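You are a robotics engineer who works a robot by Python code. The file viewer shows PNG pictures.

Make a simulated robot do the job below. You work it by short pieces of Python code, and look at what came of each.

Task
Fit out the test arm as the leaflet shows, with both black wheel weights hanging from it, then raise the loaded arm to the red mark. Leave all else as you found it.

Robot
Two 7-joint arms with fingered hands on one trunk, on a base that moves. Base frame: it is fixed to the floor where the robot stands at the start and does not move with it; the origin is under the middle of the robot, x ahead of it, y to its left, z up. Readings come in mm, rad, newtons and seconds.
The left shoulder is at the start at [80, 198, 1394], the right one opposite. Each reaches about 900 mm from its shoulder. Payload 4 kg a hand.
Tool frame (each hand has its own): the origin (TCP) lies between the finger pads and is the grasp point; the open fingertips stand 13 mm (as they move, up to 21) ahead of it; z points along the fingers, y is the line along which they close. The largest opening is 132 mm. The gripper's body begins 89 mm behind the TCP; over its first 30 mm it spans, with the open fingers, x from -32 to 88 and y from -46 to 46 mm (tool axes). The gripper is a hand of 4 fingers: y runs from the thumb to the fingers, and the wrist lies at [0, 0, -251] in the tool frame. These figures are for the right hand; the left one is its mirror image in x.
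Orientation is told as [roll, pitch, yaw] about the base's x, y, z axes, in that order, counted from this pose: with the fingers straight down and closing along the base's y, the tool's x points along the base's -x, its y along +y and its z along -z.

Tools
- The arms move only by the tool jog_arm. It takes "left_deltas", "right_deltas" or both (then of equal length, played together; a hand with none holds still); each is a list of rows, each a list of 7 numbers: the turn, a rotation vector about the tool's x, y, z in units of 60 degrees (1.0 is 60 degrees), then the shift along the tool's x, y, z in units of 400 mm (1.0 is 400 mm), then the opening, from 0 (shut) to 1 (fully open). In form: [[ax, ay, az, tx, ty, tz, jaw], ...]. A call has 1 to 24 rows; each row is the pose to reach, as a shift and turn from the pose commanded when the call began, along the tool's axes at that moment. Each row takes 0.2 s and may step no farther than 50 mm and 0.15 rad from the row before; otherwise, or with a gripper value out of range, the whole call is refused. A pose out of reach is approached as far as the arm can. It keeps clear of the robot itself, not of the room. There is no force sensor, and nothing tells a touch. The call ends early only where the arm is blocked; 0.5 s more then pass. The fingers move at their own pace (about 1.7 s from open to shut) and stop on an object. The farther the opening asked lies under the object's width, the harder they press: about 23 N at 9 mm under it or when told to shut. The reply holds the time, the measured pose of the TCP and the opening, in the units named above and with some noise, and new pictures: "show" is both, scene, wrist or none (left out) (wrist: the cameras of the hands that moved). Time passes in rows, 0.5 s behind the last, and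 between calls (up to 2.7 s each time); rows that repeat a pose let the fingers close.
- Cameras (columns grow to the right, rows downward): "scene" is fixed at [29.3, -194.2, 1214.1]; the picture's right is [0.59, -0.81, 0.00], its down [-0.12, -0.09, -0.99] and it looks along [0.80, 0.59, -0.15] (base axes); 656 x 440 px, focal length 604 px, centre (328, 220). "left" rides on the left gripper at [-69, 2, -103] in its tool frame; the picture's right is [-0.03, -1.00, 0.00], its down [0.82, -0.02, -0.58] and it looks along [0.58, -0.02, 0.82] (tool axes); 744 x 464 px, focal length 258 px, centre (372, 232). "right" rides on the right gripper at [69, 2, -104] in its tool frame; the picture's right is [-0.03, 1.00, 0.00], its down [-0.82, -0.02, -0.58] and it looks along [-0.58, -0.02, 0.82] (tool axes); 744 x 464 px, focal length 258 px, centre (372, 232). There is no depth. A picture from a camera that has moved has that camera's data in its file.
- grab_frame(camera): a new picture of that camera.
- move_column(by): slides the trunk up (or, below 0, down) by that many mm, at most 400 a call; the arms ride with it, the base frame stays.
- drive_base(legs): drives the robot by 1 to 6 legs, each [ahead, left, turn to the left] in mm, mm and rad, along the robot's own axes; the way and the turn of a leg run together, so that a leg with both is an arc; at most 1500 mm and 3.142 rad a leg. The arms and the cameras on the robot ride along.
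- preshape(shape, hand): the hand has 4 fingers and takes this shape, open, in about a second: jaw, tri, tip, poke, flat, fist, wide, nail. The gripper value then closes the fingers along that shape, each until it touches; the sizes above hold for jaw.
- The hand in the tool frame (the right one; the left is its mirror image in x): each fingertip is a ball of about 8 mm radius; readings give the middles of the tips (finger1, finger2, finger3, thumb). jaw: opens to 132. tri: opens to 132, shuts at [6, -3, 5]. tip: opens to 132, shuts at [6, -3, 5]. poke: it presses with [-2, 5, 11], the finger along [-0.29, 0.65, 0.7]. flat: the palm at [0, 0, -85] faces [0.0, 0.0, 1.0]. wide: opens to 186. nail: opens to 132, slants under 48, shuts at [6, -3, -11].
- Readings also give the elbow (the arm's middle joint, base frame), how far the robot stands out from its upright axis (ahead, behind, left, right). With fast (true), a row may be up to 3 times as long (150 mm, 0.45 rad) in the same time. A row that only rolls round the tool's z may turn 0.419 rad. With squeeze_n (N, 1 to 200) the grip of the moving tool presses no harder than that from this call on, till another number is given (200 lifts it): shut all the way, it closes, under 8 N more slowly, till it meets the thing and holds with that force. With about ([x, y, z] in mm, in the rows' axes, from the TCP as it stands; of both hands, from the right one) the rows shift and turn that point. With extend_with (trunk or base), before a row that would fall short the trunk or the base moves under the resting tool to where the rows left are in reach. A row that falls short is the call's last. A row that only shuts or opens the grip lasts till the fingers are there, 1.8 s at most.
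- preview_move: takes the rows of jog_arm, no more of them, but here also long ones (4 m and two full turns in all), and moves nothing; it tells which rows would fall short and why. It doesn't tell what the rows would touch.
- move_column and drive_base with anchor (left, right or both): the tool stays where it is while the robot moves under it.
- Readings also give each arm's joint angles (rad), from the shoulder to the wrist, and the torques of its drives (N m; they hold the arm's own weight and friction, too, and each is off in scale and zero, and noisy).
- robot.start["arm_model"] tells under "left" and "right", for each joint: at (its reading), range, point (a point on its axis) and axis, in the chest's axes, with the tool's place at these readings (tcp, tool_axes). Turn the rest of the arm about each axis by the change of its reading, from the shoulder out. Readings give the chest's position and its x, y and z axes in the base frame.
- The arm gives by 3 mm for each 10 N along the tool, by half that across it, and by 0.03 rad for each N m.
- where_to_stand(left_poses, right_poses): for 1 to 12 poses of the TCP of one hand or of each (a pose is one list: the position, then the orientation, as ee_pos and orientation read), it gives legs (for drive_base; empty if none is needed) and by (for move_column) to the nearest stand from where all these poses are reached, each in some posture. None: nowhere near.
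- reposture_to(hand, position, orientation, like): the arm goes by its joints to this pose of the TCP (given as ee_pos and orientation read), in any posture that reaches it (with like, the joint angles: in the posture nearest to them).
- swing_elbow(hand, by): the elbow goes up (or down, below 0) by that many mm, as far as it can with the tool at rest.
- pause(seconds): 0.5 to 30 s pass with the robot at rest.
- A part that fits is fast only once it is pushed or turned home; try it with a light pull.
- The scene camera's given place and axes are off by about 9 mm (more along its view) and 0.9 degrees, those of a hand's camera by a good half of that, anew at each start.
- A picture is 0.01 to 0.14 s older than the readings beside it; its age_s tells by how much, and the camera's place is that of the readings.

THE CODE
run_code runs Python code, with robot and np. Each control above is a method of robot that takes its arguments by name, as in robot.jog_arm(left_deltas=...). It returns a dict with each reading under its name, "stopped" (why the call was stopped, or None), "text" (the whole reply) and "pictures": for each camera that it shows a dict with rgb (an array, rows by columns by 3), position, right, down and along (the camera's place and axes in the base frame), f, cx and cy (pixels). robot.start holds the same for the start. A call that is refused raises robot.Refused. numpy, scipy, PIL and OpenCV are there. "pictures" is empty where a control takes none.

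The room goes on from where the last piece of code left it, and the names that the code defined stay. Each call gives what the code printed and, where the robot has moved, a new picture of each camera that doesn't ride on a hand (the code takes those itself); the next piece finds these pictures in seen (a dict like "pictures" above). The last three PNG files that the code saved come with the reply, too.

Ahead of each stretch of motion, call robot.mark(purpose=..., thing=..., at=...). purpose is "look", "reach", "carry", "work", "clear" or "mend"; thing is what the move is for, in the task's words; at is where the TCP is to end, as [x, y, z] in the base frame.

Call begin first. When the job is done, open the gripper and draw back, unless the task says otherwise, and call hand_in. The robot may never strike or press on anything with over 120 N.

Request:
begin()

```text
The code runs in /workdir/runs/start0.
clock: 0.0
left_ee_pos: [365.5, 325.9, 987.4]
left_orientation: [0.003, 0.001, -0.001]
left_grip_width: 131.9
left_shape: jaw
left_fingertips: [[-18.4, 73.9, 5.2], [18.1, 74.0, 5.2], [18.2, -73.1, 4.2], [-17.8, -73.8, 4.9]]
left_joint angles: [0.421, -0.705, 1.312, 1.381, 1.084, -2.625, 2.234]
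left_joint torques: [0.28, 6.18, 14.26, 9.08, -0.03, 0.13, 0.05]
left_elbow: [95.0, 204.2, 1147.5]
right_ee_pos: [636.7, 4.9, 1126.3]
right_orientation: [0.0, -0.001, -0.001]
right_grip_width: 131.6
right_shape: jaw
right_fingertips: [[18.3, 74.1, 4.5], [-18.3, 74.5, 4.8], [-17.8, -73.4, 5.9], [18.0, -73.9, 4.8]]
right_joint angles: [-0.349, 0.878, 0.398, 0.768, 1.911, 2.789, 0.691]
right_joint torques: [-0.16, 21.38, 13.37, 6.63, -0.03, 0.16, 0.19]
right_elbow: [363.6, -94.8, 1273.8]
trunk travel left (down, up): [-804.0, 36.0]
robot x, y, heading: [-2.8, -3.2, -0.004]
stands out: [697.0, 275.0, 409.0, 284.0]
chest position: [2.6, 0.4, 1393.6]
chest axes: [[1.0, 0.0, -0.0024], [0.0, 1.0, -0.0009], [0.0024, 0.0009, 1.0]]
at 0 s; pictures: scene
```

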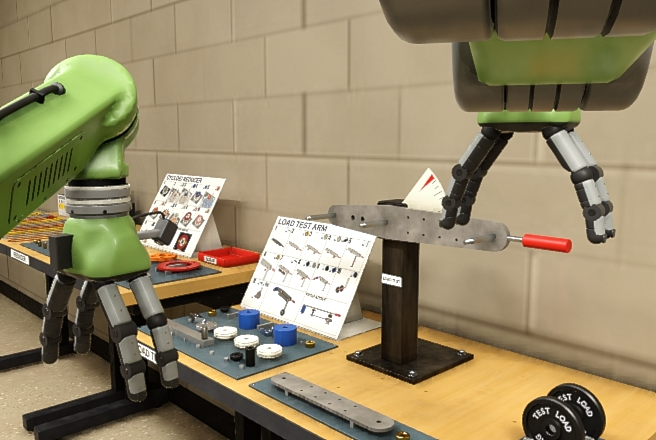

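```python
from PIL import Image
import json
print(robot.start.keys())
for k,v in robot.start.items():
    if k not in('pictures','text'): print(k, v)
P={}
for c in ['scene','left','right']:
    r=robot.grab_frame(camera=c)
    p=r['pictures'][c]; P[c]=p
    print(c,{k:v for k,v in p.items() if k!='rgb'})
    im=Image.fromarray(p['rgb']); im=im.resize((im.width*2,im.height*2),Image.LANCZOS); im.save(f'{c}0.png')
```

```text
dict_keys(['stopped', 'text', 'clock', 'left_ee_pos', 'left_orientation', 'left_grip_width', 'left_shape', 'left_fingertips', 'left_joint angles', 'left_joint torques', 'left_elbow', 'right_ee_pos', 'right_orientation', 'right_grip_width', 'right_shape', 'right_fingertips', 'right_joint angles', 'right_joint torques', 'right_elbow', 'trunk travel left (down, up)', 'robot x, y, heading', 'stands out', 'chest position', 'chest axes', 'pictures', 'arm_model'])
stopped None
clock 0.0
left_ee_pos [365.5, 325.9, 987.4]
left_orientation [0.003, 0.001, -0.001]
left_grip_width 131.9
left_shape jaw
left_fingertips [[-18.4, 73.9, 5.2], [18.1, 74.0, 5.2], [18.2, -73.1, 4.2], [-17.8, -73.8, 4.9]]
left_joint angles [0.421, -0.705, 1.312, 1.381, 1.084, -2.625, 2.234]
left_joint torques [0.28, 6.18, 14.26, 9.08, -0.03, 0.13, 0.05]
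left_elbow [95.0, 204.2, 1147.5]
right_ee_pos [636.7, 4.9, 1126.3]
right_orientation [0.0, -0.001, -0.001]
right_grip_width 131.6
right_shape jaw
right_fingertips [[18.3, 74.1, 4.5], [-18.3, 74.5, 4.8], [-17.8, -73.4, 5.9], [18.0, -73.9, 4.8]]
right_joint angles [-0.349, 0.878, 0.398, 0.768, 1.911, 2.789, 0.691]
right_joint torques [-0.16, 21.38, 13.37, 6.63, -0.03, 0.16, 0.19]
right_elbow [363.6, -94.8, 1273.8]
trunk travel left (down, up) [-804.0, 36.0]
robot x, y, heading [-2.8, -3.2, -0.004]
stands out [697.0, 275.0, 409.0, 284.0]
chest position [2.6, 0.4, 1393.6]
chest axes [[1.0, 0.0, -0.0024], [0.0, 1.0, -0.0009], [0.0024, 0.0009, 1.0]]
arm_model {'left': {'at': [0.4201, -0.70564, 1.31231, 1.38038, 1.08385, -2.6248, 2.23332], 'range': [[-1.8675, 1.8675], [-1.15192, 2.16421], [-0.45379, 1.65806], [0.03491, 2.56563], [-2.86234, 2.86234], [-2.86234, 2.86234], [-3.00197, 3.00197]], 'point': [[76.4, 196.2, 100.5], [76.7, 196.3, 0.5], [-22.5, 152.0, -127.6], [92.3, 203.2, -244.7], [187.1, 245.6, -238.0], [360.1, 322.9, -153.6], [360.5, 323.1, -223.6]], 'axis': [[-0.0024, -0.0009, 1.0], [0.4079, -0.913, 0.0002], [0.4079, -0.913, 0.0002], [0.4079, -0.913, 0.0002], [-0.8341, -0.3727, -0.4066], [-0.5361, -0.6832, 0.4959], [-0.0046, -0.0027, 1.0]], 'slides': [False, False, False, False, False, False, False], 'tcp': [361.3, 323.6, -404.9], 'tool_axes': [[-1.0, 0.0017, -0.0046], [0.0017, 1.0, 0.0027], [0.0046, 0.0027, -1.0]]}, 'right': {'at': [-0.34924, 0.87808, 0.39724, 0.76794, 1.91201, 2.78956, 0.6908], 'range': [[-1.8675, 1.8675], [-1.15192, 2.16421], [-0.45379, 1.65806], [0.03491, 2.56563], [-2.86234, 2.86234], [-2.86234, 2.86234], [-3.00197, 3.00197]], 'point': [[76.4, -198.8, 100.2], [76.7, -198.7, 0.2], [198.3, -154.4, -106.8], [359.2, -95.8, -120.8], [456.3, -60.5, -108.1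], [629.6, 2.7, -13.2], [629.9, 2.8, -83.2]], 'axis': [[0.0024, 0.0009, -1.0], [0.3422, -0.9396, 0.0], [0.3422, -0.9396, 0.0], [0.3422, -0.9396, 0.0], [0.8356, 0.3044, 0.4574], [0.6695, 0.5522, -0.4969], [0.0041, 0.001, -1.0]], 'slides': [False, False, False, False, False, False, False], 'tcp': [630.7, 2.9, -264.6], 'tool_axes': [[-1.0, 0.0001, -0.0041], [0.0001, 1.0, 0.001], [0.0041, 0.001, -1.0]]}}
scene {'position': array([  29.3, -194.2, 1214.1]), 'right': array([ 0.5928, -0.8053,  0.    ]), 'down': array([-0.12  , -0.0883, -0.9888]), 'along': array([ 0.7964,  0.5862, -0.149 ]), 'f': 604.4, 'cx': 328.0, 'cy': 220.0, 'age_s': 0.052}
left {'position': array([ 434.9,  326.6, 1090.2]), 'right': array([ 2.280e-02, -9.997e-01,  2.000e-04]), 'down': array([-0.8155, -0.0184,  0.5785]), 'along': array([-0.5784, -0.0135, -0.8156]), 'f': 257.5, 'cx': 372.0, 'cy': 232.0, 'age_s': 0.031}
right {'position': array([ 567. ,    6.3, 1231.2]), 'right': array([ 2.600e-02,  9.997e-01, -7.000e-04]), 'down': array([ 0.8161, -0.0208,  0.5776]), 'along': array([ 0.5774, -0.0156, -0.8163]), 'f': 257.5, 'cx': 372.0, 'cy': 232.0, 'age_s': 0.029}
at 0 s; pictures: scene0.png, left0.png, right0.png
```

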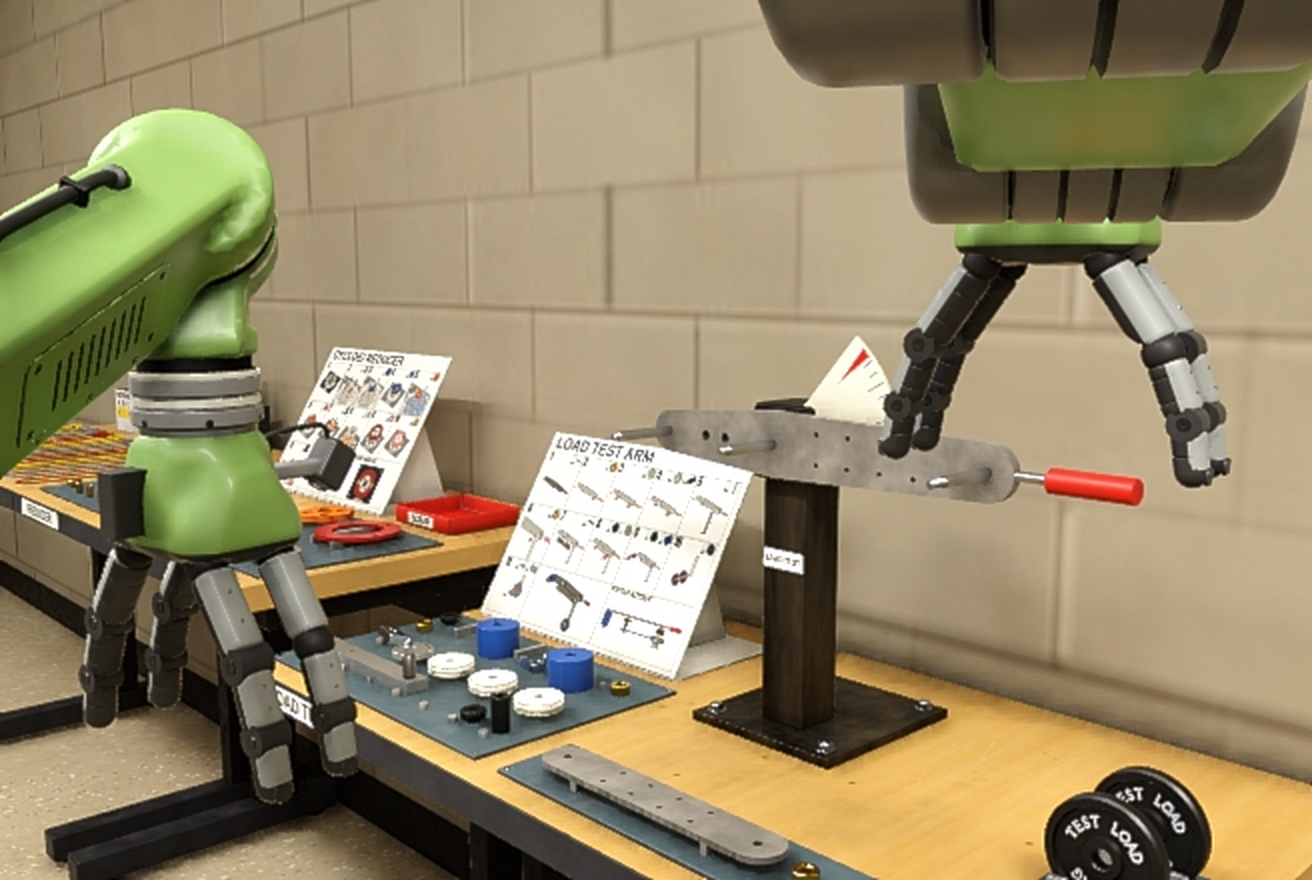

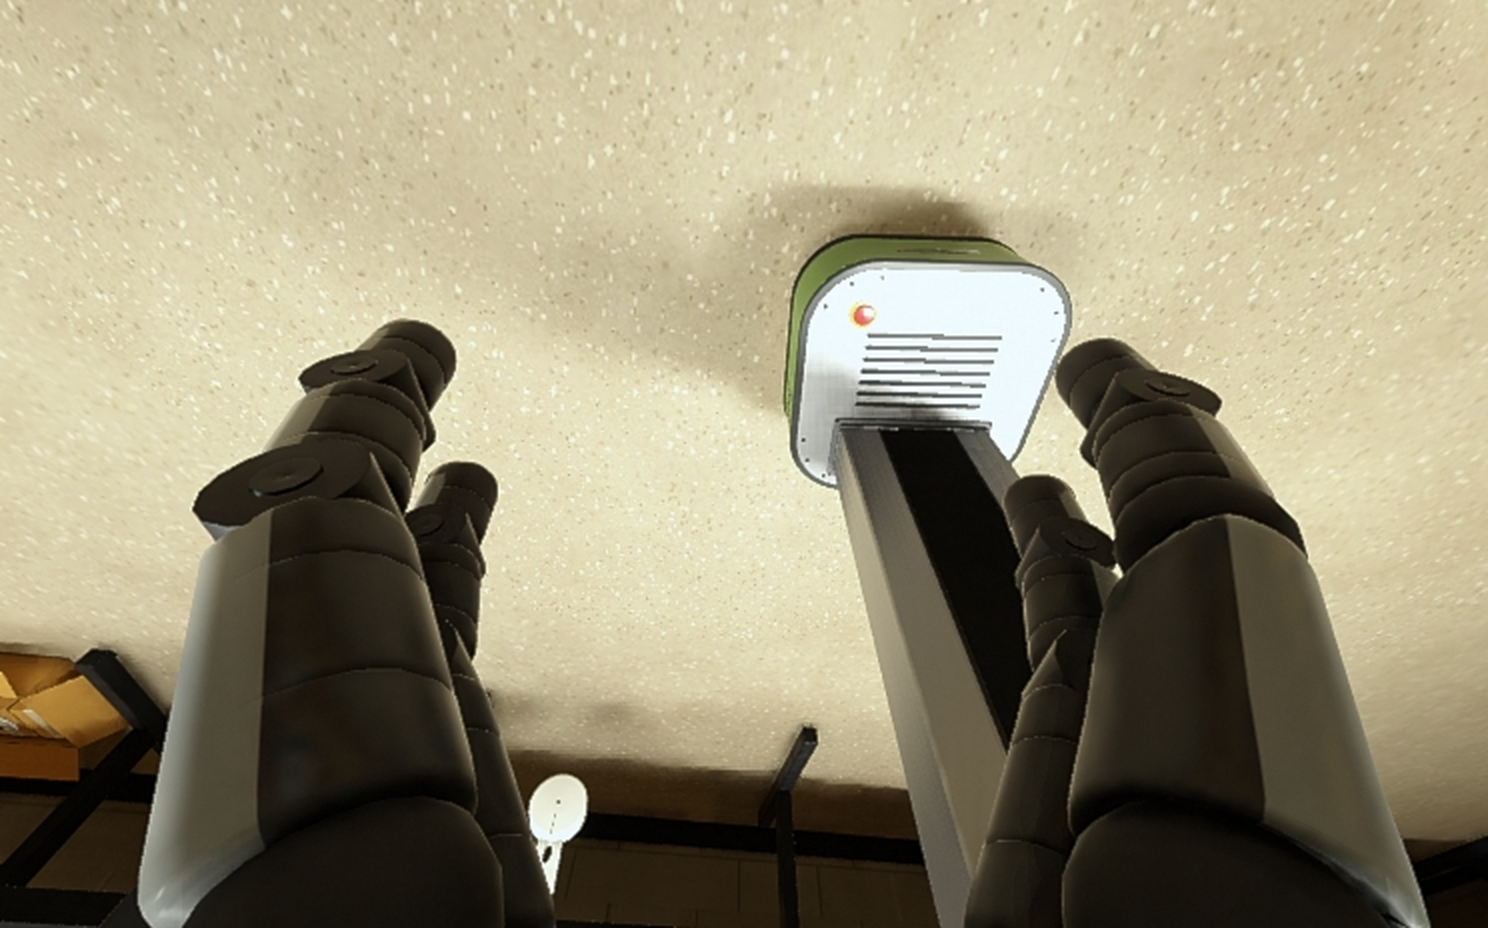

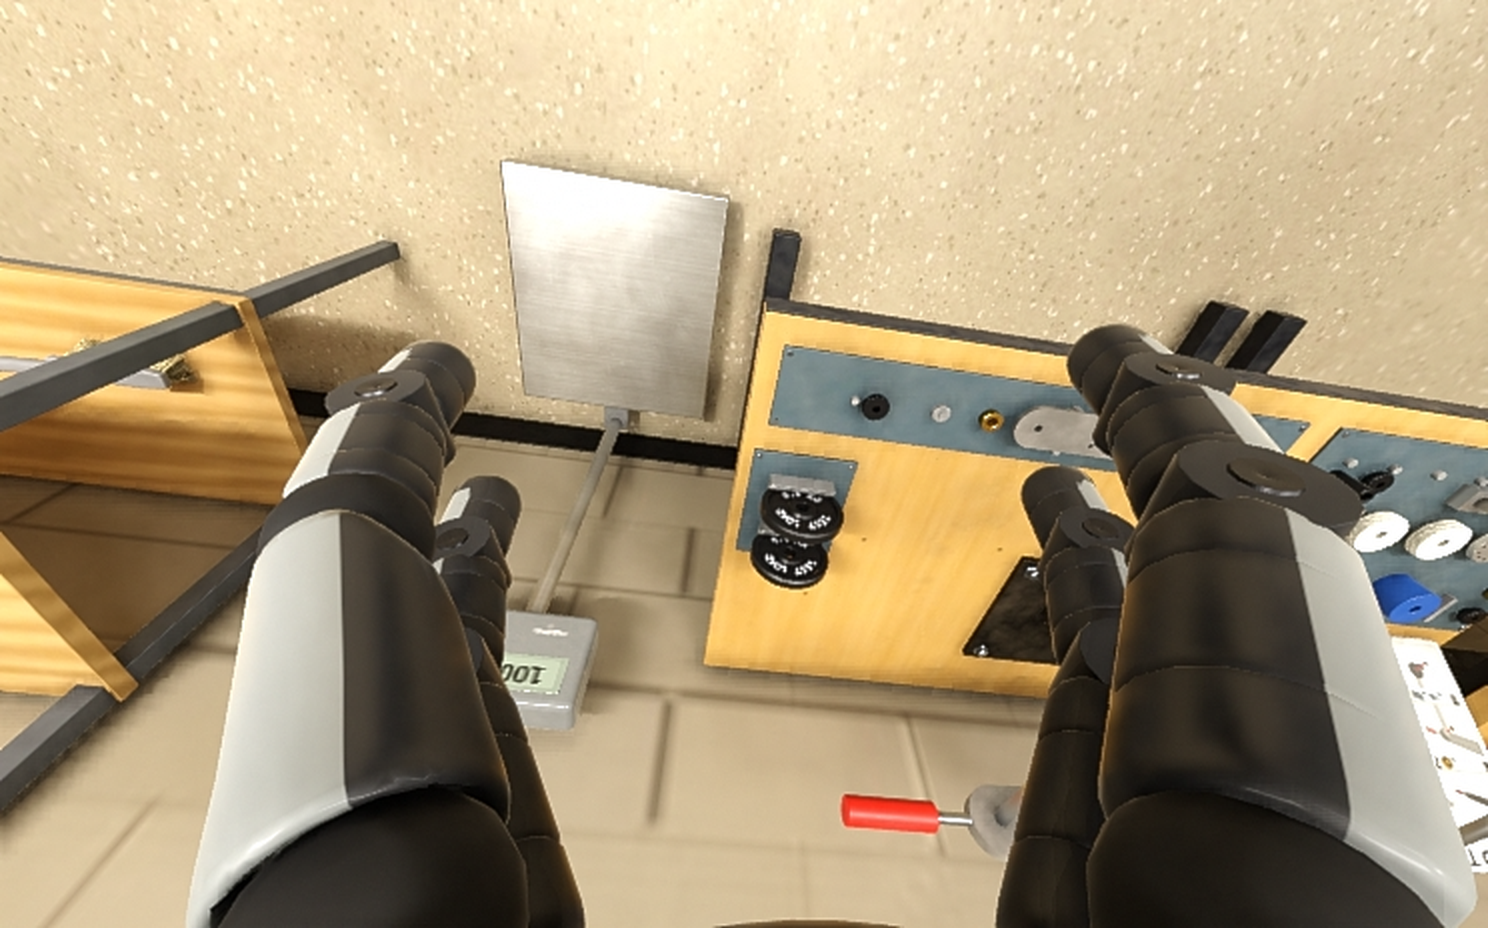

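```python
import cv2
from scipy.spatial.transform import Rotation as Rot
def grab(c,n=1):
    ps=[robot.grab_frame(camera=c)['pictures'][c] for _ in range(n)]
    p=dict(ps[-1]); p['rgb']=np.mean([q['rgb'].astype(float) for q in ps],0).round().astype(np.uint8)
    for k in ('position','right','down','along'): p[k]=np.mean([q[k] for q in ps],0)
    return p
def crop(p,box,s,name,grid=False):
    a=p['rgb'] if isinstance(p,dict) else p
    x0,y0,x1,y1=box
    im=cv2.resize(a[y0:y1,x0:x1],None,fx=s,fy=s,interpolation=cv2.INTER_CUBIC)
    if grid:
        im=im.copy()
        for x in range((x0//grid+1)*grid,x1,grid):
            X=int((x-x0+.5)*s); cv2.line(im,(X,0),(X,8),(255,0,255),1); cv2.putText(im,str(x),(X-12,20),0,.4,(255,0,255),1)
        for y in range((y0//grid+1)*grid,y1,grid):
            Y=int((y-y0+.5)*s); cv2.line(im,(0,Y),(8,Y),(255,0,255),1); cv2.putText(im,str(y),(10,Y+4),0,.4,(255,0,255),1)
    Image.fromarray(im).save(name)
def ray(p,u,v):
    d=p['along']+p['right']*(u-p['cx'])/p['f']+p['down']*(v-p['cy'])/p['f']
    return d/np.linalg.norm(d)
def onz(p,u,v,z):
    d=ray(p,u,v); return p['position']+d*(z-p['position'][2])/d[2]
def onplane(p,u,v,p0,n):
    d=ray(p,u,v); return p['position']+d*((np.array(p0)-p['position'])@n)/(d@n)
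def proj(p,X):
    d=np.array(X,float)-p['position']; z=d@p['along']
    return np.stack([p['cx']+p['f']*(d@p['right'])/z,p['cy']+p['f']*(d@p['down'])/z],-1)
def tri(obs):
    A=np.zeros((3,3));b=np.zeros(3)
    for p,u,v in obs:
        d=ray(p,u,v);M=np.eye(3)-np.outer(d,d);A+=M;b+=M@p['position']
    X=np.linalg.solve(A,b)
    return X,[np.round(proj(p,X)-[u,v],1) for p,u,v in obs]
np.set_printoptions(precision=3,suppress=True,linewidth=160)
S0=grab('scene',8);R0=grab('right',4)
crop(S0,(232,205,392,350),8,'a.png')
crop(S0,(140,285,350,400),6,'b.png',20)
crop(S0,(290,160,590,400),4,'c.png',20)
print('red tip',tri([(S0,569,246),(R0,421,405)]))
print('bush',tri([(S0,403,435),(R0,495.5,210)]))
print('base corner',tri([(S0,473,355),(R0,481.5,327.5)]))
print('base corner',tri([(S0,415,380),(R0,512,279)]))
print('mat',tri([(S0,249.5,385),(R0,653,211.5)]))
```

```text
red tip (array([1165.379,   92.969, 1003.362]), [array([ 1. , -0.5]), array([ 0.7, -0.6])])
bush (array([891.236, 287.732, 693.134]), [array([-4.1, -1.8]), array([-3.4,  0.5])])
base corner (array([1438.85 ,  391.075,  642.434]), [array([-3. , -0.8]), array([-2.1,  0.2])])
base corner (array([1142.075,  401.83 ,  678.337]), [array([-4.4, -2.1]), array([-3.9, -0. ])])
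mat (array([906.185, 668.07 , 685.866]), [array([-3.8, -4.3]), array([-7.1, -0.7])])
at 0 s; pictures: a.png, b.png, c.png
```

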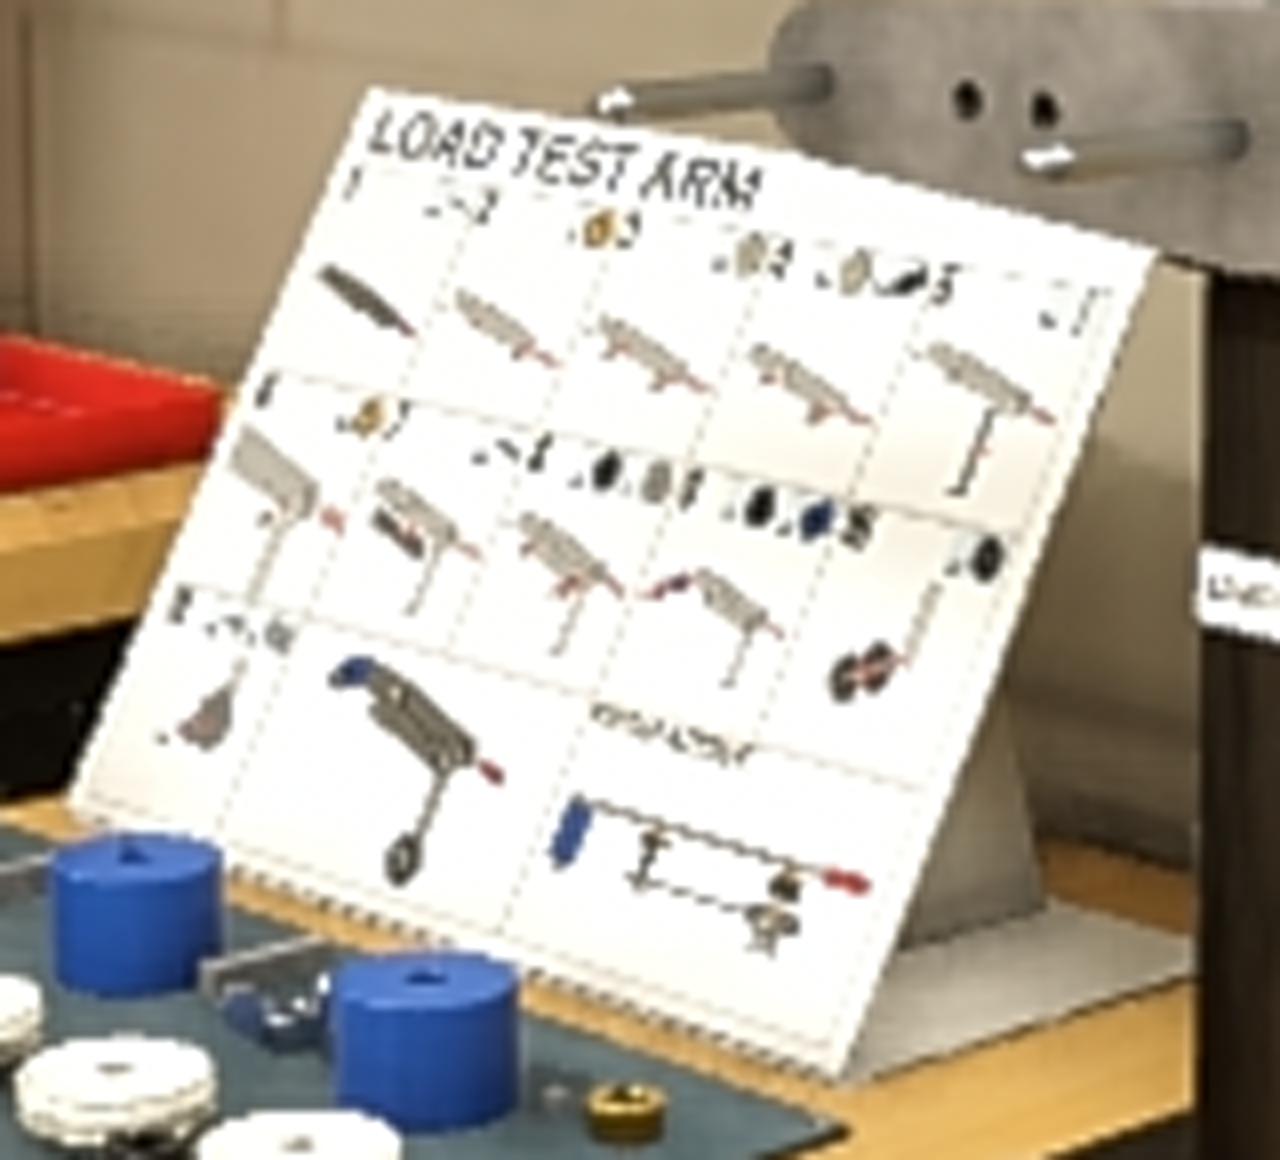

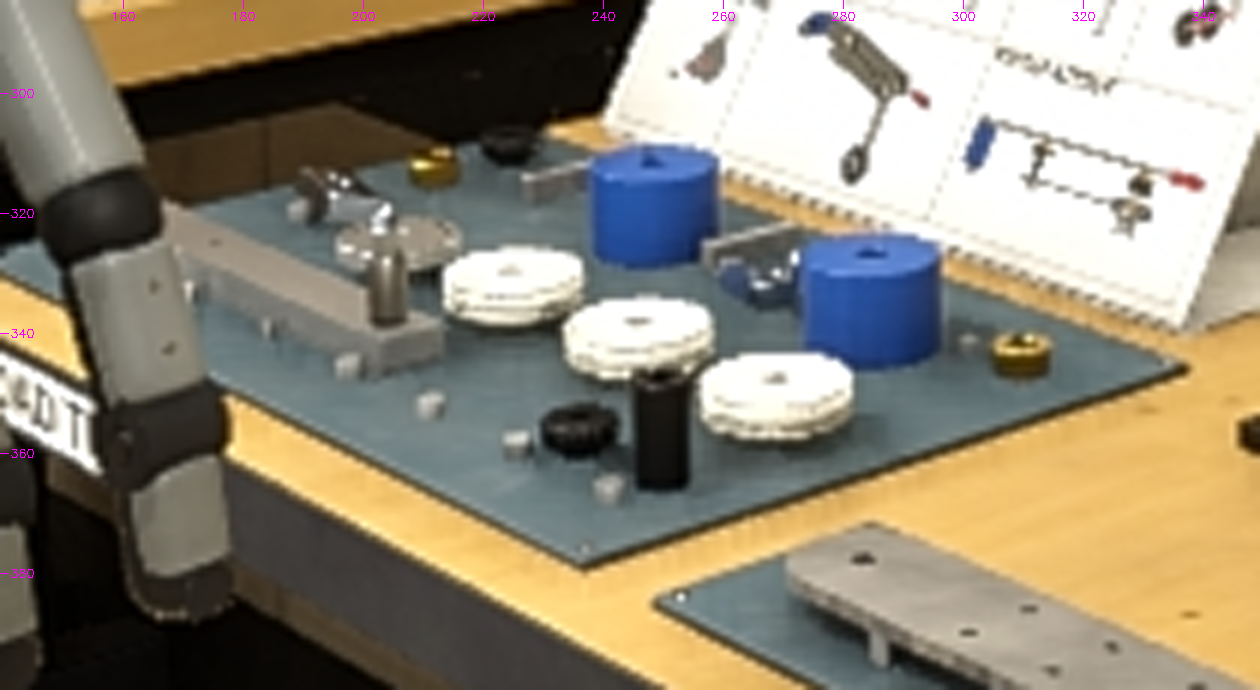

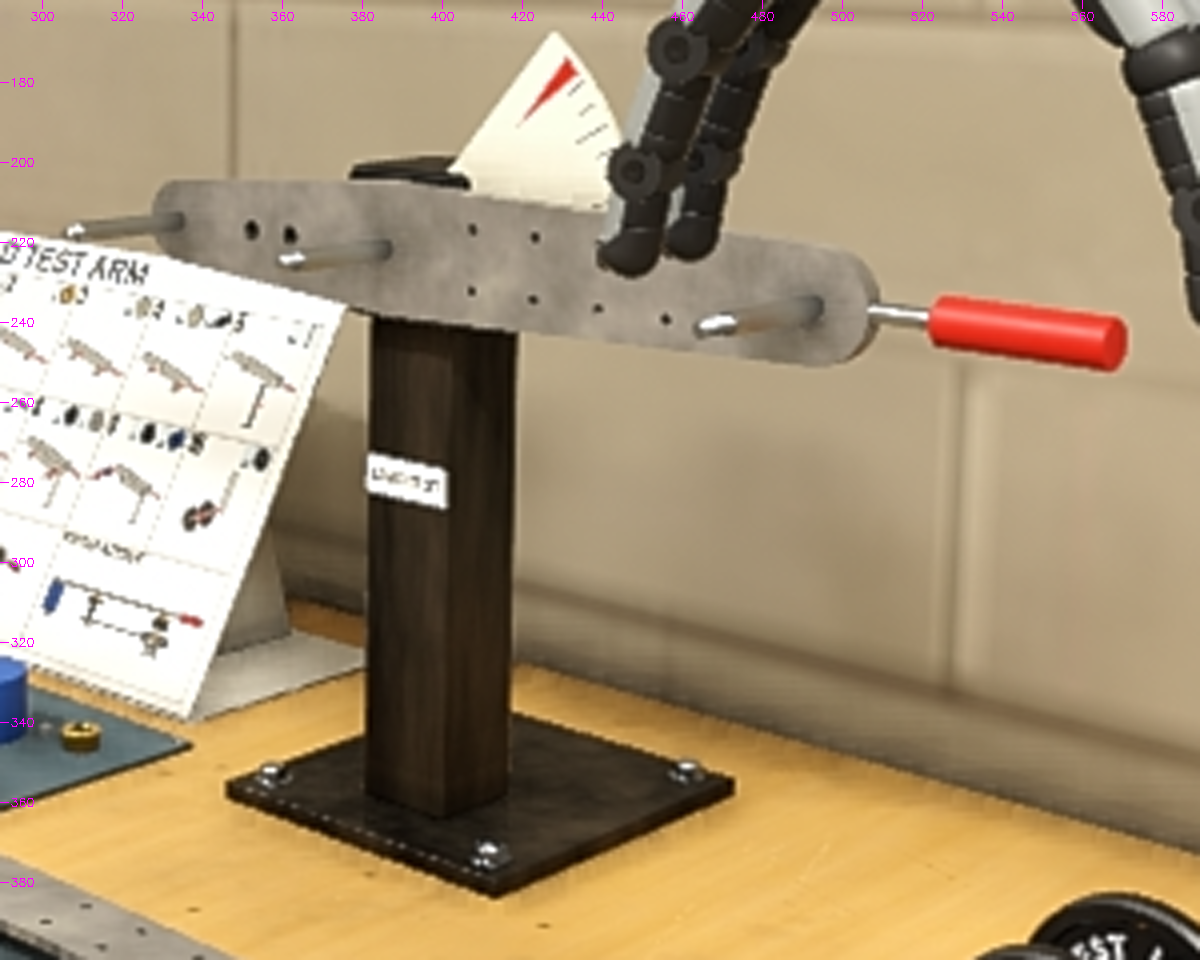

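```python
for z in (680,700):
    print('z',z)
    for n,u,v in [('bench FR',383.5,155),('bench BR',352,332),('edge',530,177),('edge',735,212),('mat1 a',391,173),('mat1 b',385,212),('mat1 c',654,212),('mat2',671,215),('wt mat',377.5,225),('wt mat',429,231),('bush',495.5,210),('wash',470,206),('knob',437,203),('base',481.5,327.5),('base',512,279)]:
        print(n,onz(R0,u,v,z))
    for n,u,v in [('mat2 FR',237,379),('mat2 BR',338,346),('mat2 FL',138,327),('leaf BL',240,306),('leaf BR',337,339),('mat1',249,385),('base',346,357),('base',413,383),('base',473,357),('bush',403,437),('edge',251,400),('edge',140,338)]:
        print(' S',n,onz(S0,u,v,z))
print(onz(R0,393,115,0),onz(R0,610,151,0),onz(R0,250,80,30),onz(R0,364,98,30))
crop(R0,(340,130,744,464),3.5,'a.png',20)
```

```text
z 680
bench FR [753.431  25.954 680.   ]
bench BR [1397.907  -88.051  680.   ]
edge [812.692 359.412 680.   ]
edge [919.059 898.362 680.   ]
mat1 a [794.946  42.863 680.   ]
mat1 b [896.829  29.652 680.   ]
mat1 c [913.919 697.488 680.   ]
mat2 [923.864 745.269 680.   ]
wt mat [935.19   10.486 680.   ]
wt mat [957.484 144.84  680.   ]
bush [898.073 302.684 680.   ]
wash [885.095 237.499 680.   ]
knob [874.67 155.8  680.  ]
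base [1382.412  373.962  680.   ]
base [1140.86   412.484  680.   ]
 S mat2 FR [911.247 699.028 680.   ]
 S mat2 BR [1204.157  639.681  680.   ]
 S mat2 FL [ 999.759 1163.453  680.   ]
 S leaf BL [1306.979 1079.557  680.   ]
 S leaf BR [1243.94   671.127  680.   ]
 S mat1 [904.069 656.598 680.   ]
 S base [1155.599  581.905  680.   ]
 S base [1118.147  382.899  680.   ]
 S base [1333.898  339.693  680.   ]
 S bush [905.538 287.503 680.   ]
 S edge [854.439 603.67  680.   ]
 S edge [ 948.353 1085.353  680.   ]
z 700
bench FR [746.666  25.241 700.   ]
bench BR [1367.758  -84.628  700.   ]
edge [803.777 346.599 700.   ]
edge [906.285 865.994 700.   ]
mat1 a [786.675  41.536 700.   ]
mat1 b [884.861  28.805 700.   ]
mat1 c [901.331 672.409 700.   ]
mat2 [910.915 718.456 700.   ]
wt mat [921.831  10.334 700.   ]
wt mat [943.315 139.813 700.   ]
bush [886.06  291.929 700.   ]
wash [873.553 229.11  700.   ]
knob [863.507 150.376 700.   ]
base [1352.826  360.622  700.   ]
base [1120.037  397.746  700.   ]
 S mat2 FR [878.222 665.58  700.   ]
 S mat2 BR [1160.163  608.455  700.   ]
 S mat2 FL [ 963.419 1112.614  700.   ]
 S leaf BL [1259.135 1031.86   700.   ]
 S leaf BR [1198.457  638.724  700.   ]
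 S mat1 [871.312 624.739 700.   ]
 S base [1113.424  552.843  700.   ]
 S base [1077.374  361.289  700.   ]
 S base [1285.045  319.7    700.   ]
 S bush [872.726 269.465 700.   ]
 S edge [823.541 573.793 700.   ]
 S edge [ 913.938 1037.438  700.   ]
[805.194  92.329   0.   ] [ 991.993 1134.307    0.   ] [ 653.535 -488.921   30.   ] [730.375 -32.241  30.   ]
at 0 s; pictures: a.png
```

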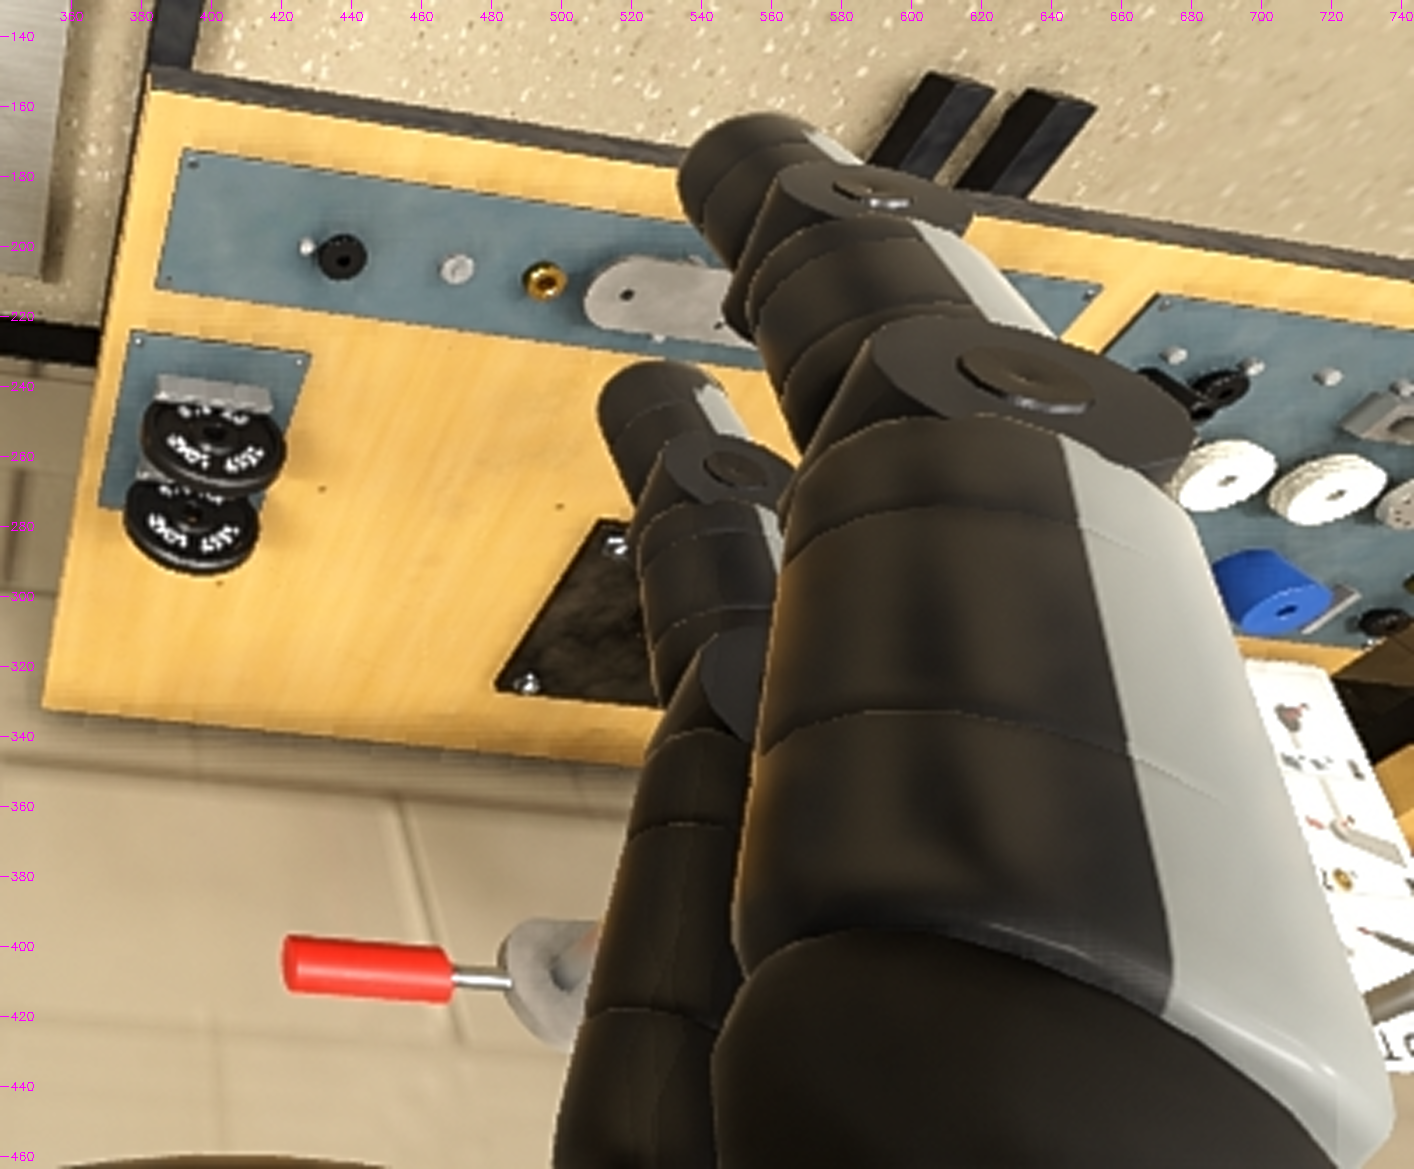

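```python
import time
RZ0=np.diag([-1.,1,-1])
def o2R(o): return Rot.from_euler('xyz',o).as_matrix()@RZ0
def R2o(R): return Rot.from_matrix(R@RZ0).as_euler('xyz')
def rz(a): return Rot.from_euler('z',a).as_matrix()
def ry(a): return Rot.from_euler('y',a).as_matrix()
def rx(a): return Rot.from_euler('x',a).as_matrix()
BA=-0.187; BO=np.array([750.,25,0]); BR=rz(BA)
def W(b): return BO+np.array(b,float)@BR.T      # bench (d,s,z)->base frame
def Bf(w): return (np.array(w,float)-BO)@BR
ex,ey,ez=BR[:,0],BR[:,1],np.array([0,0,1.])
print('leaf TR',Bf(onplane(S0,377,236,W([0,700,0]),ey)),'TL',Bf(onplane(S0,278,216,W([0,1100,0]),ey)))
print('leaf B',Bf(onz(S0,240,306,692)),Bf(onz(S0,337,339,692)))
print('handle',Bf([1165,93,1003]))
for n,u,v in [('tail',333,214),('piv',385,222),('tip',493,237),('dial',428,168)]:
    print(n,Bf(onplane(S0,u,v,W([400,0,0]),ex)))
ST=robot.start
def upd(r):
    global ST
    if 'left_ee_pos' in r: ST=r
    if r.get('stopped'): print('STOPPED:',r['stopped'])
    return r
def leg_to(d,s,head):
    x,y,h=ST['robot x, y, heading']
    c=np.array(ST['chest position']); ax=np.array(ST['chest axes'])
    h=np.arctan2(ax[0][1],ax[0][0]); 
    T=W([d,s,0]); D=rz(-h)@(T-np.array([x,y,0])); th=head-h
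    if abs(th)>1e-4:
        V=np.array([[np.sin(th),-(1-np.cos(th))],[1-np.cos(th),np.sin(th)]])/th
        a=np.linalg.solve(V,D[:2])
    else: a=D[:2]
    return [float(a[0]),float(a[1]),float(th)]
leg=leg_to(-340,620,BA);print(leg)
robot.mark(purpose='look',thing='leaflet',at=W([25,946,987]).tolist())
r=upd(robot.drive_base(legs=[leg]));print(r['text'])
S1=grab('scene',6);R1=grab('right',4);L1=grab('left',2)
crop(R1,(0,0,744,464),2,'a.png',50)
crop(L1,(0,0,744,464),1.5,'b.png',50)
print({k:v for k,v in S1.items() if k!='rgb'})
```

```text
leaf TR [483.253 700.    938.063] TL [ 471.238 1100.     949.768]
leaf B [ 328.329 1106.265  692.   ] [342.007 702.515 692.   ]
handle [ 395.123  143.968 1003.   ]
tail [400.    779.01  995.818]
piv [400.    598.951 995.127]
tip [400.    306.647 997.314]
dial [ 400.     475.334 1129.167]
[466.9296647260144, 748.4867893783974, -0.187]
clock: 5.2
left_ee_pos: [964.2, 948.5, 986.7]
left_orientation: [0.001, 0.003, -0.195]
left_grip_width: 131.9
left_shape: jaw
left_fingertips: [[-18.4, 73.9, 5.2], [18.1, 74.0, 5.2], [18.2, -73.1, 4.2], [-17.8, -73.8, 4.9]]
left_joint angles: [0.421, -0.705, 1.312, 1.377, 1.086, -2.625, 2.234]
left_joint torques: [0.68, 5.55, 14.53, 9.35, 0.05, 0.09, 0.01]
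left_elbow: [671.8, 883.3, 1150.6]
right_ee_pos: [1166.0, 581.4, 1126.8]
right_orientation: [0.0, 0.002, -0.194]
right_grip_width: 131.6
right_shape: jaw
right_fingertips: [[18.3, 74.1, 4.5], [-18.3, 74.5, 4.8], [-17.8, -73.4, 5.9], [18.0, -73.9, 4.8]]
right_joint angles: [-0.349, 0.881, 0.394, 0.766, 1.911, 2.789, 0.691]
right_joint torques: [-0.37, 20.77, 13.64, 6.25, -0.09, 0.27, 0.16]
right_elbow: [880.2, 536.7, 1273.1]
trunk travel left (down, up): [-804.0, 36.0]
robot x, y, heading: [542.1, 696.3, -0.197]
stands out: [698.0, 275.0, 409.0, 283.0]
chest position: [544.5, 700.0, 1393.3]
chest axes: [[0.9812, -0.1931, -0.0028], [0.1931, 0.9812, -0.0015], [0.0031, 0.001, 1.0]]
{'position': array([  29.3, -194.2, 1214.1]), 'right': array([ 0.593, -0.805,  0.   ]), 'down': array([-0.12 , -0.088, -0.989]), 'along': array([ 0.796,  0.586, -0.149]), 'f': 604.4, 'cx': 328.0, 'cy': 220.0, 'age_s': 0.042}
at 5 s; pictures: scene, a.png, b.png
```

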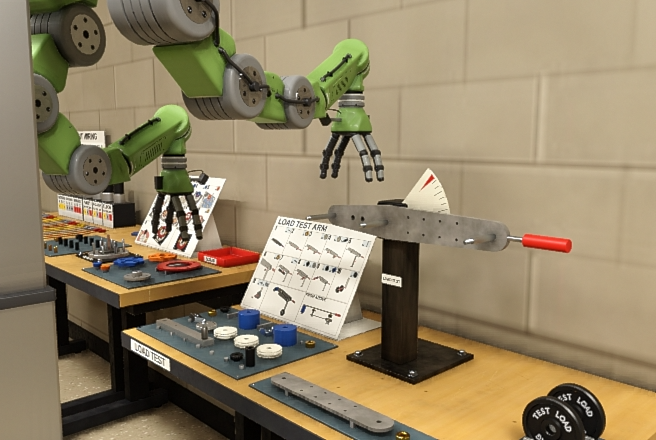

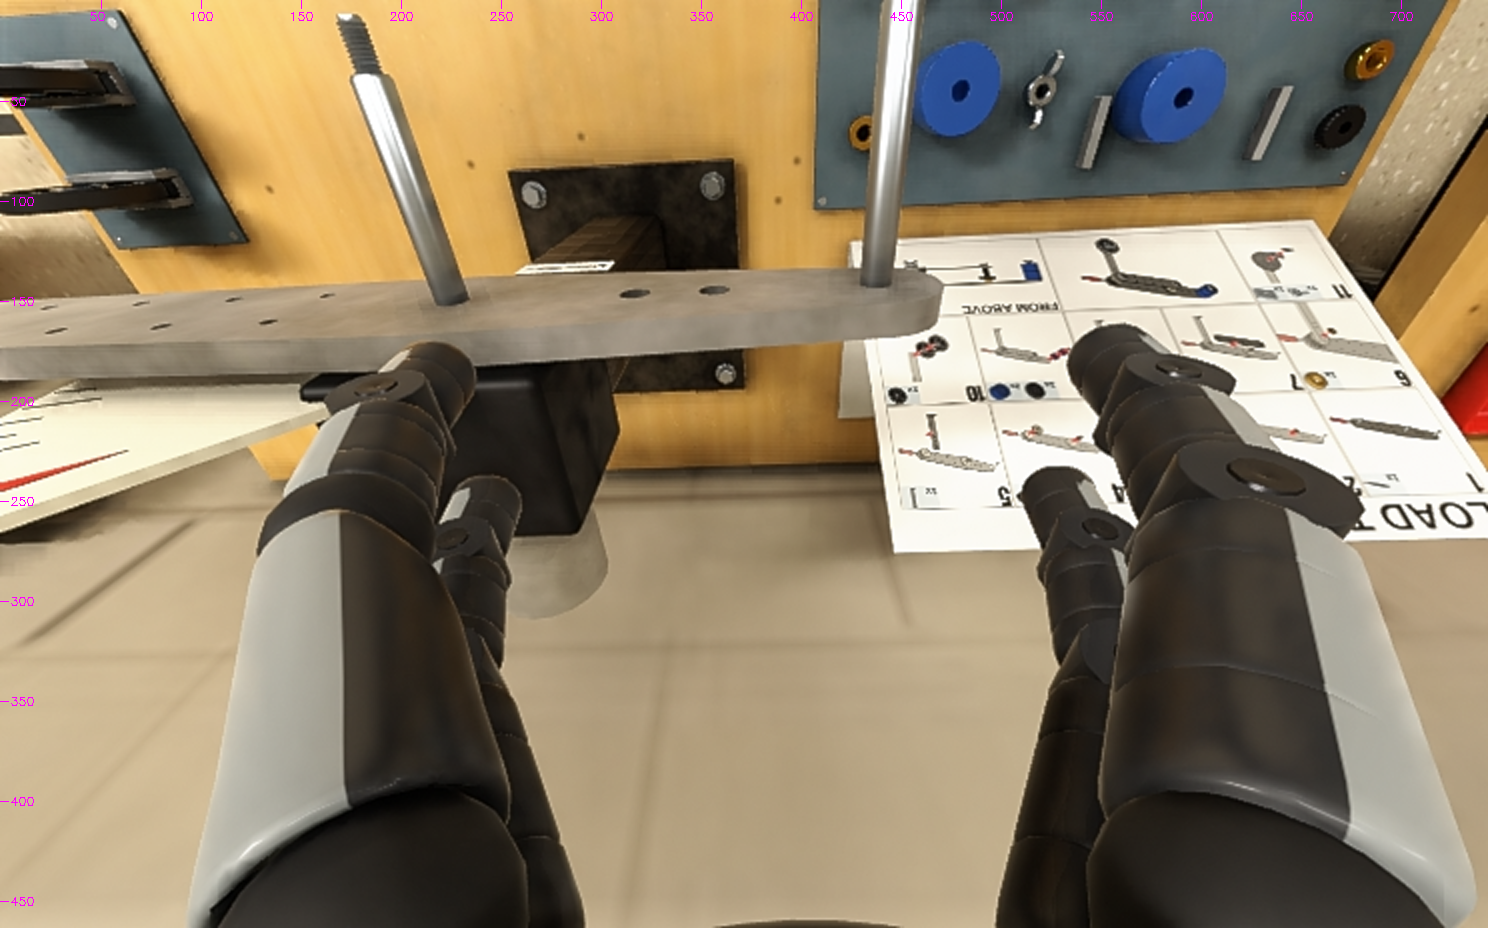

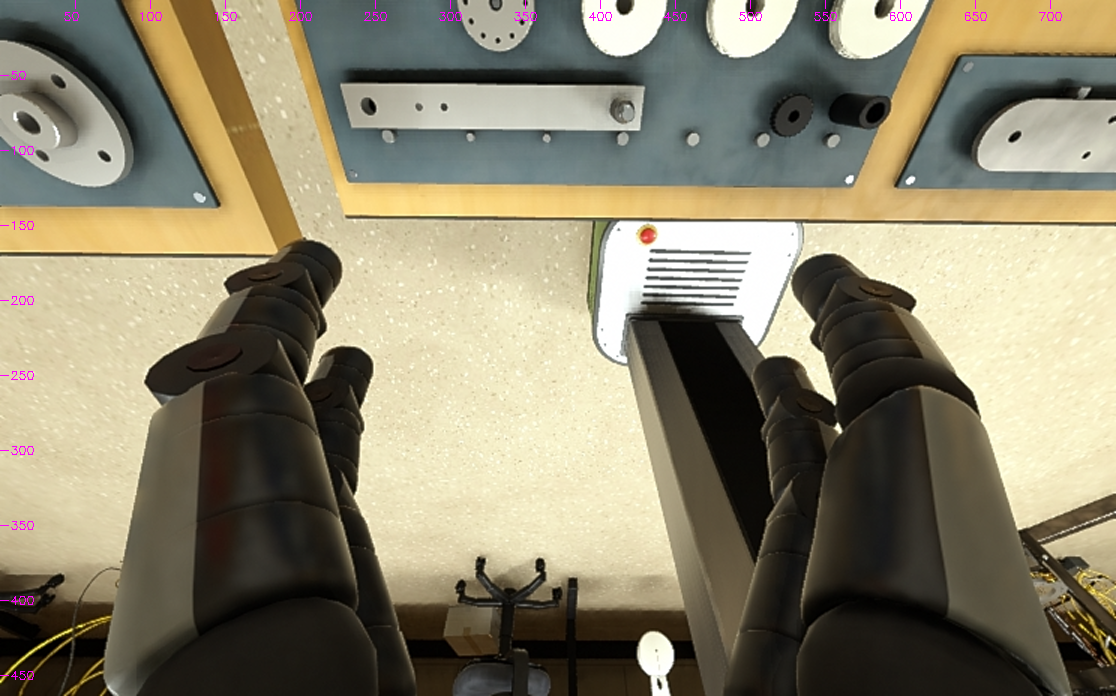

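```python
r=robot.grab_frame(camera='left'); print(r.keys()); print(r['text'])
print(np.array([robot.grab_frame(camera='left')['pictures']['left']['position'] for _ in range(6)]))
AM=robot.start['arm_model']
def fk(h,q,full=False):
    m=AM[h]; R=np.eye(3); t=np.zeros(3); pts=[];axs=[]
    for i in range(7):
        a=np.array(m['axis'][i]);a=a/np.linalg.norm(a);p=np.array(m['point'][i])
        pts.append(R@p+t);axs.append(R@a)
        Ri=Rot.from_rotvec(a*(q[i]-m['at'][i])).as_matrix()
        t=R@(p-Ri@p)+t; R=R@Ri
    tcp=R@np.array(m['tcp'])+t; Rt=R@np.array(m['tool_axes']).T
    return (tcp,Rt,np.array(pts),np.array(axs)) if full else (tcp,Rt)
def chest(st=None):
    st=st or ST
    return np.array(st['chest position']),np.array(st['chest axes']).T
for h in('left','right'):
    c,C=chest(); 
    p,R=fk(h,ST[h+'_joint angles'])
    print(h,c+C@p,ST[h+'_ee_pos'],R2o(C@R), c+C.T@p)
print(np.array(ST['chest axes']))
a=np.rot90(R1['rgb'],2).copy()
crop(a,(0,180,330,360),4,'a.png')
```

```text
dict_keys(['stopped', 'text', 'taken', 'pictures'])
taken
[[1032.1  936.1 1089.6]
 [1032.1  936.1 1089.6]
 [1032.1  936.1 1089.6]
 [1032.1  936.1 1089.6]
 [1032.1  936.1 1089.6]
 [1032.1  936.1 1089.6]]
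left [959.897 947.084 985.978] [964.2, 948.5, 986.7] [-0.002  0.    -0.195] [ 837.44  1087.523  988.916]
right [1163.178  580.319 1126.601] [1166.0, 581.4, 1126.8] [-0.003  0.    -0.195] [1163.793  824.63  1130.33 ]
[[ 0.981 -0.193 -0.003]
 [ 0.193  0.981 -0.002]
 [ 0.003  0.001  1.   ]]
at 5 s; pictures: a.png
```

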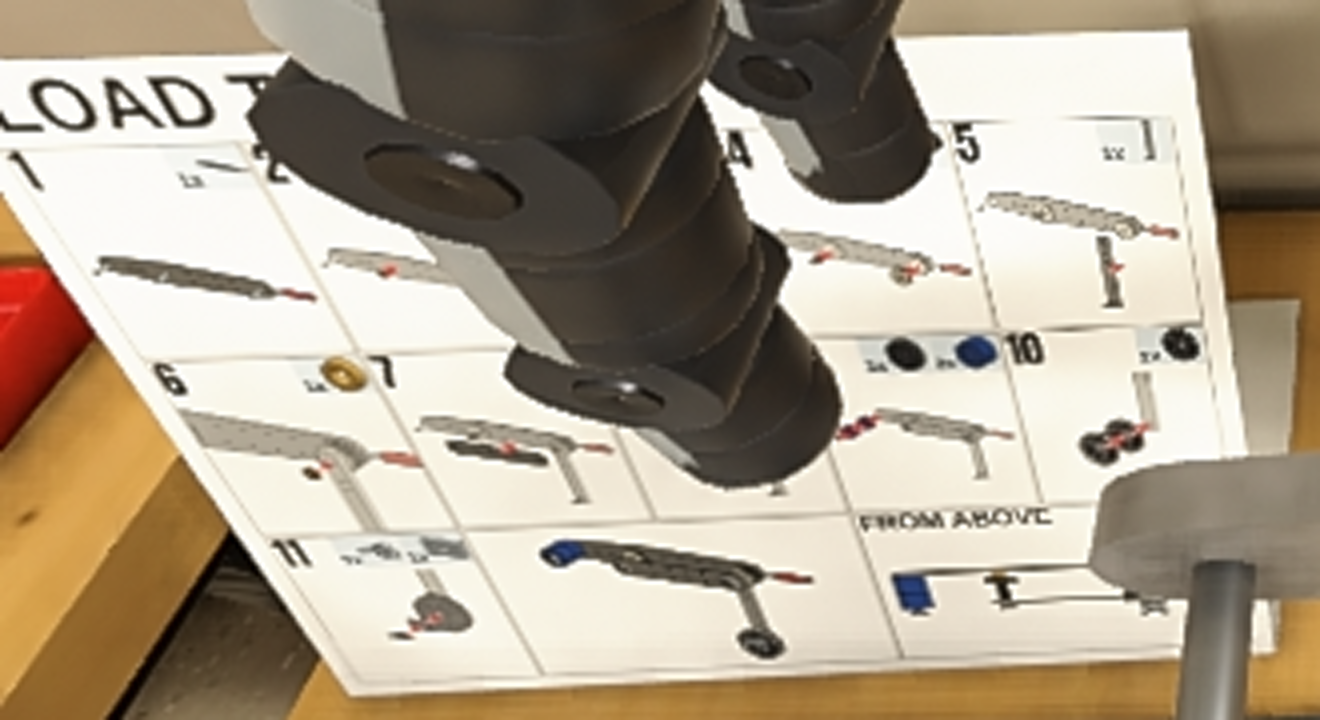

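```python
from scipy.spatial.transform import Slerp, RotationSpline
from scipy.interpolate import PchipInterpolator
def pose(h,st=None):
    st=st or ST
    return np.array(st[h+'_ee_pos'],float),o2R(st[h+'_orientation'])
JAW={'left':1.0,'right':1.0}
def ang(Ra,Rb): return np.linalg.norm(Rot.from_matrix(Ra.T@Rb).as_rotvec())
def dense(p0,R0,j0,wps,blend=25):
    """polyline through wps [(p,R,jaw)], corners rounded; returns samples p,R,jaw and cost-length"""
    P=[p0];Rs=[R0];J=[j0]
    for w in wps:
        P.append(np.array(w[0],float) if w[0] is not None else P[-1]); Rs.append(w[1] if len(w)>1 and w[1] is not None else Rs[-1]); J.append(w[2] if len(w)>2 and w[2] is not None else J[-1])
    ps=[];qs=[];js=[]
    for i in range(len(P)-1):
        L=max(np.linalg.norm(P[i+1]-P[i]),ang(Rs[i],Rs[i+1])*330,1.0); n=int(np.ceil(L))
        t=np.arange(n)/n
        ps.append(P[i]+t[:,None]*(P[i+1]-P[i])); qs.append(Slerp([0,1],Rot.from_matrix([Rs[i],Rs[i+1]]))(t).as_quat()); js.append(J[i]+t*(J[i+1]-J[i]))
    ps=np.vstack(ps+[P[-1][None]]);qs=np.vstack(qs+[Rot.from_matrix(Rs[-1]).as_quat()[None]]);js=np.concatenate(js+[[J[-1]]])
    for i in range(1,len(qs)):
        if qs[i]@qs[i-1]<0: qs[i]*=-1
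    if blend>0 and len(wps)>1:
        n=len(ps); p2=ps.copy();q2=qs.copy()
        for i in range(n):
            k=int(min(blend,i,n-1-i)); p2[i]=ps[i-k:i+k+1].mean(0); q2[i]=qs[i-k:i+k+1].mean(0)
        ps,qs=p2,q2/np.linalg.norm(q2,axis=1)[:,None]
    return ps,qs,js
def timing(L,vmax,v0,v1,n=None):
    # distances along path per row, with ease in/out
    def prof(n):
        i=np.arange(n); return np.minimum(np.minimum(v0*1.0+i*vmax*.45,v1*1.0+(n-1-i)*vmax*.35),vmax)
    if n is None:
        n=1
        while prof(n).sum()<L: n+=1
    v=prof(n); return np.cumsum(v)/v.sum()
def plan(h,wps,v=44,v0=None,v1=None,blend=25,n=None,start=None):
    p0,R0=start or pose(h)
    ps,qs,js=dense(p0,R0,JAW[h],wps,blend)
    L=len(ps)-1
    f=timing(L,v,v0 or v*.45,v1 or v*.3,n)*L
    out=[]
    for x in f:
        i=min(int(x),L-1);t=x-i
        q=qs[i]*(1-t)+qs[i+1]*t
        out.append((ps[i]*(1-t)+ps[i+1]*t,Rot.from_quat(q).as_matrix(),float(np.clip(js[i]*(1-t)+js[i+1]*t,0,1))))
    return out
def rows(seq,p0,R0):
    return [list(map(float,np.r_[Rot.from_matrix(R0.T@R).as_rotvec()/(np.pi/3),R0.T@(p-p0)/400,j])) for p,R,j in seq]
LOG=[]
def run(seqs,starts=None,preview=False,**kw):
    cur={h:(starts or {}).get(h) or pose(h) for h in seqs}
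    N=max(len(s) for s in seqs.values())
    seqs={h:s+[s[-1]]*(N-len(s)) for h,s in seqs.items()}
    if preview:
        idx=sorted(set(np.linspace(0,N-1,min(N,24)).round().astype(int)))
        r=robot.preview_move(**{h+'_deltas':rows([s[i] for i in idx],*cur[h]) for h,s in seqs.items()}); print(N,'rows:',r['text']); return r
    nc=-(-N//24); cuts=np.linspace(0,N,nc+1).round().astype(int)
    for a,b in zip(cuts[:-1],cuts[1:]):
        r=upd(robot.jog_arm(**{h+'_deltas':rows(s[a:b],*cur[h]) for h,s in seqs.items()},show='none',**kw))
        for h,s in seqs.items(): cur[h]=s[b-1][:2]; JAW[h]=s[b-1][2]
        LOG.append(r)
        if r.get('stopped'): break
    for h,s in seqs.items():
        p,R=pose(h); print(h,'at',Bf(p).round(1),'err',(BR.T@(p-s[-1][0])).round(1),'rot err',(BR.T@Rot.from_matrix(R@s[-1][1].T).as_rotvec()).round(3),'grip',ST[h+'_grip_width'],'q',ST[h+'_joint angles'],'t',ST['clock'])
    return r
def go(h,wps,v=44,v0=None,v1=None,blend=25,preview=False,**kw):
    return run({h:plan(h,wps,v,v0,v1,blend)},preview=preview,**kw)
def go2(wl,wr,v=44,preview=False,**kw):
    n=max(len(plan('left',wl,v)),len(plan('right',wr,v)))
    return run({'left':plan('left',wl,v,n=n),'right':plan('right',wr,v,n=n)},preview=preview,**kw)
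def Rb(pitch=0,yaw=0,spin=0):
    # pitch 0: fingers down, pi/2: fingers level into the bench; spin about tool z
    return BR@rz(yaw)@ry(-pitch)@RZ0@rz(spin)
print(Bf(pose('left')[0]),Bf(pose('right')[0]),Bf(ST['chest position']))
wl=[(W([250,900,1075]),Rb(np.radians(88)),1)]
wr=[(W([60,380,1150]),Rb(0),1)]
go2(wl,wr,preview=True)
```

```text
[ 38.776 947.222 986.7  ] [ 305.306  624.039 1126.8  ] [-327.408  625.027 1393.3  ]
14 rows: right hand would fall short: row 7, 8, 9, 10, 11, 12, 13, 14 (row 7: joint 3, 6 at its end (1 is at the shoulder); short by 18.0 mm and 0.0 rad; no clear posture reaches the last pose from here; it does with the base -141.0 mm ahead and 141.0 to the left; it does with the tool turned by [-0.105, -0.506, 0.0] rad about the base axes; with extend_with the robot looks for a place from which the rows are in reach)
left fingertips at the last pose, as now bent (base frame): [[1180.0, 932.0, 1094.0], [1179.0, 933.0, 1058.0], [1151.0, 787.0, 1058.0], [1152.0, 787.0, 1094.0]]
right fingertips at the last pose, as now bent (base frame): [[874.0, 462.0, 1145.0], [910.0, 455.0, 1145.0], [882.0, 310.0, 1146.0], [847.0, 317.0, 1145.0]]
at 5 s; pictures: scene
```

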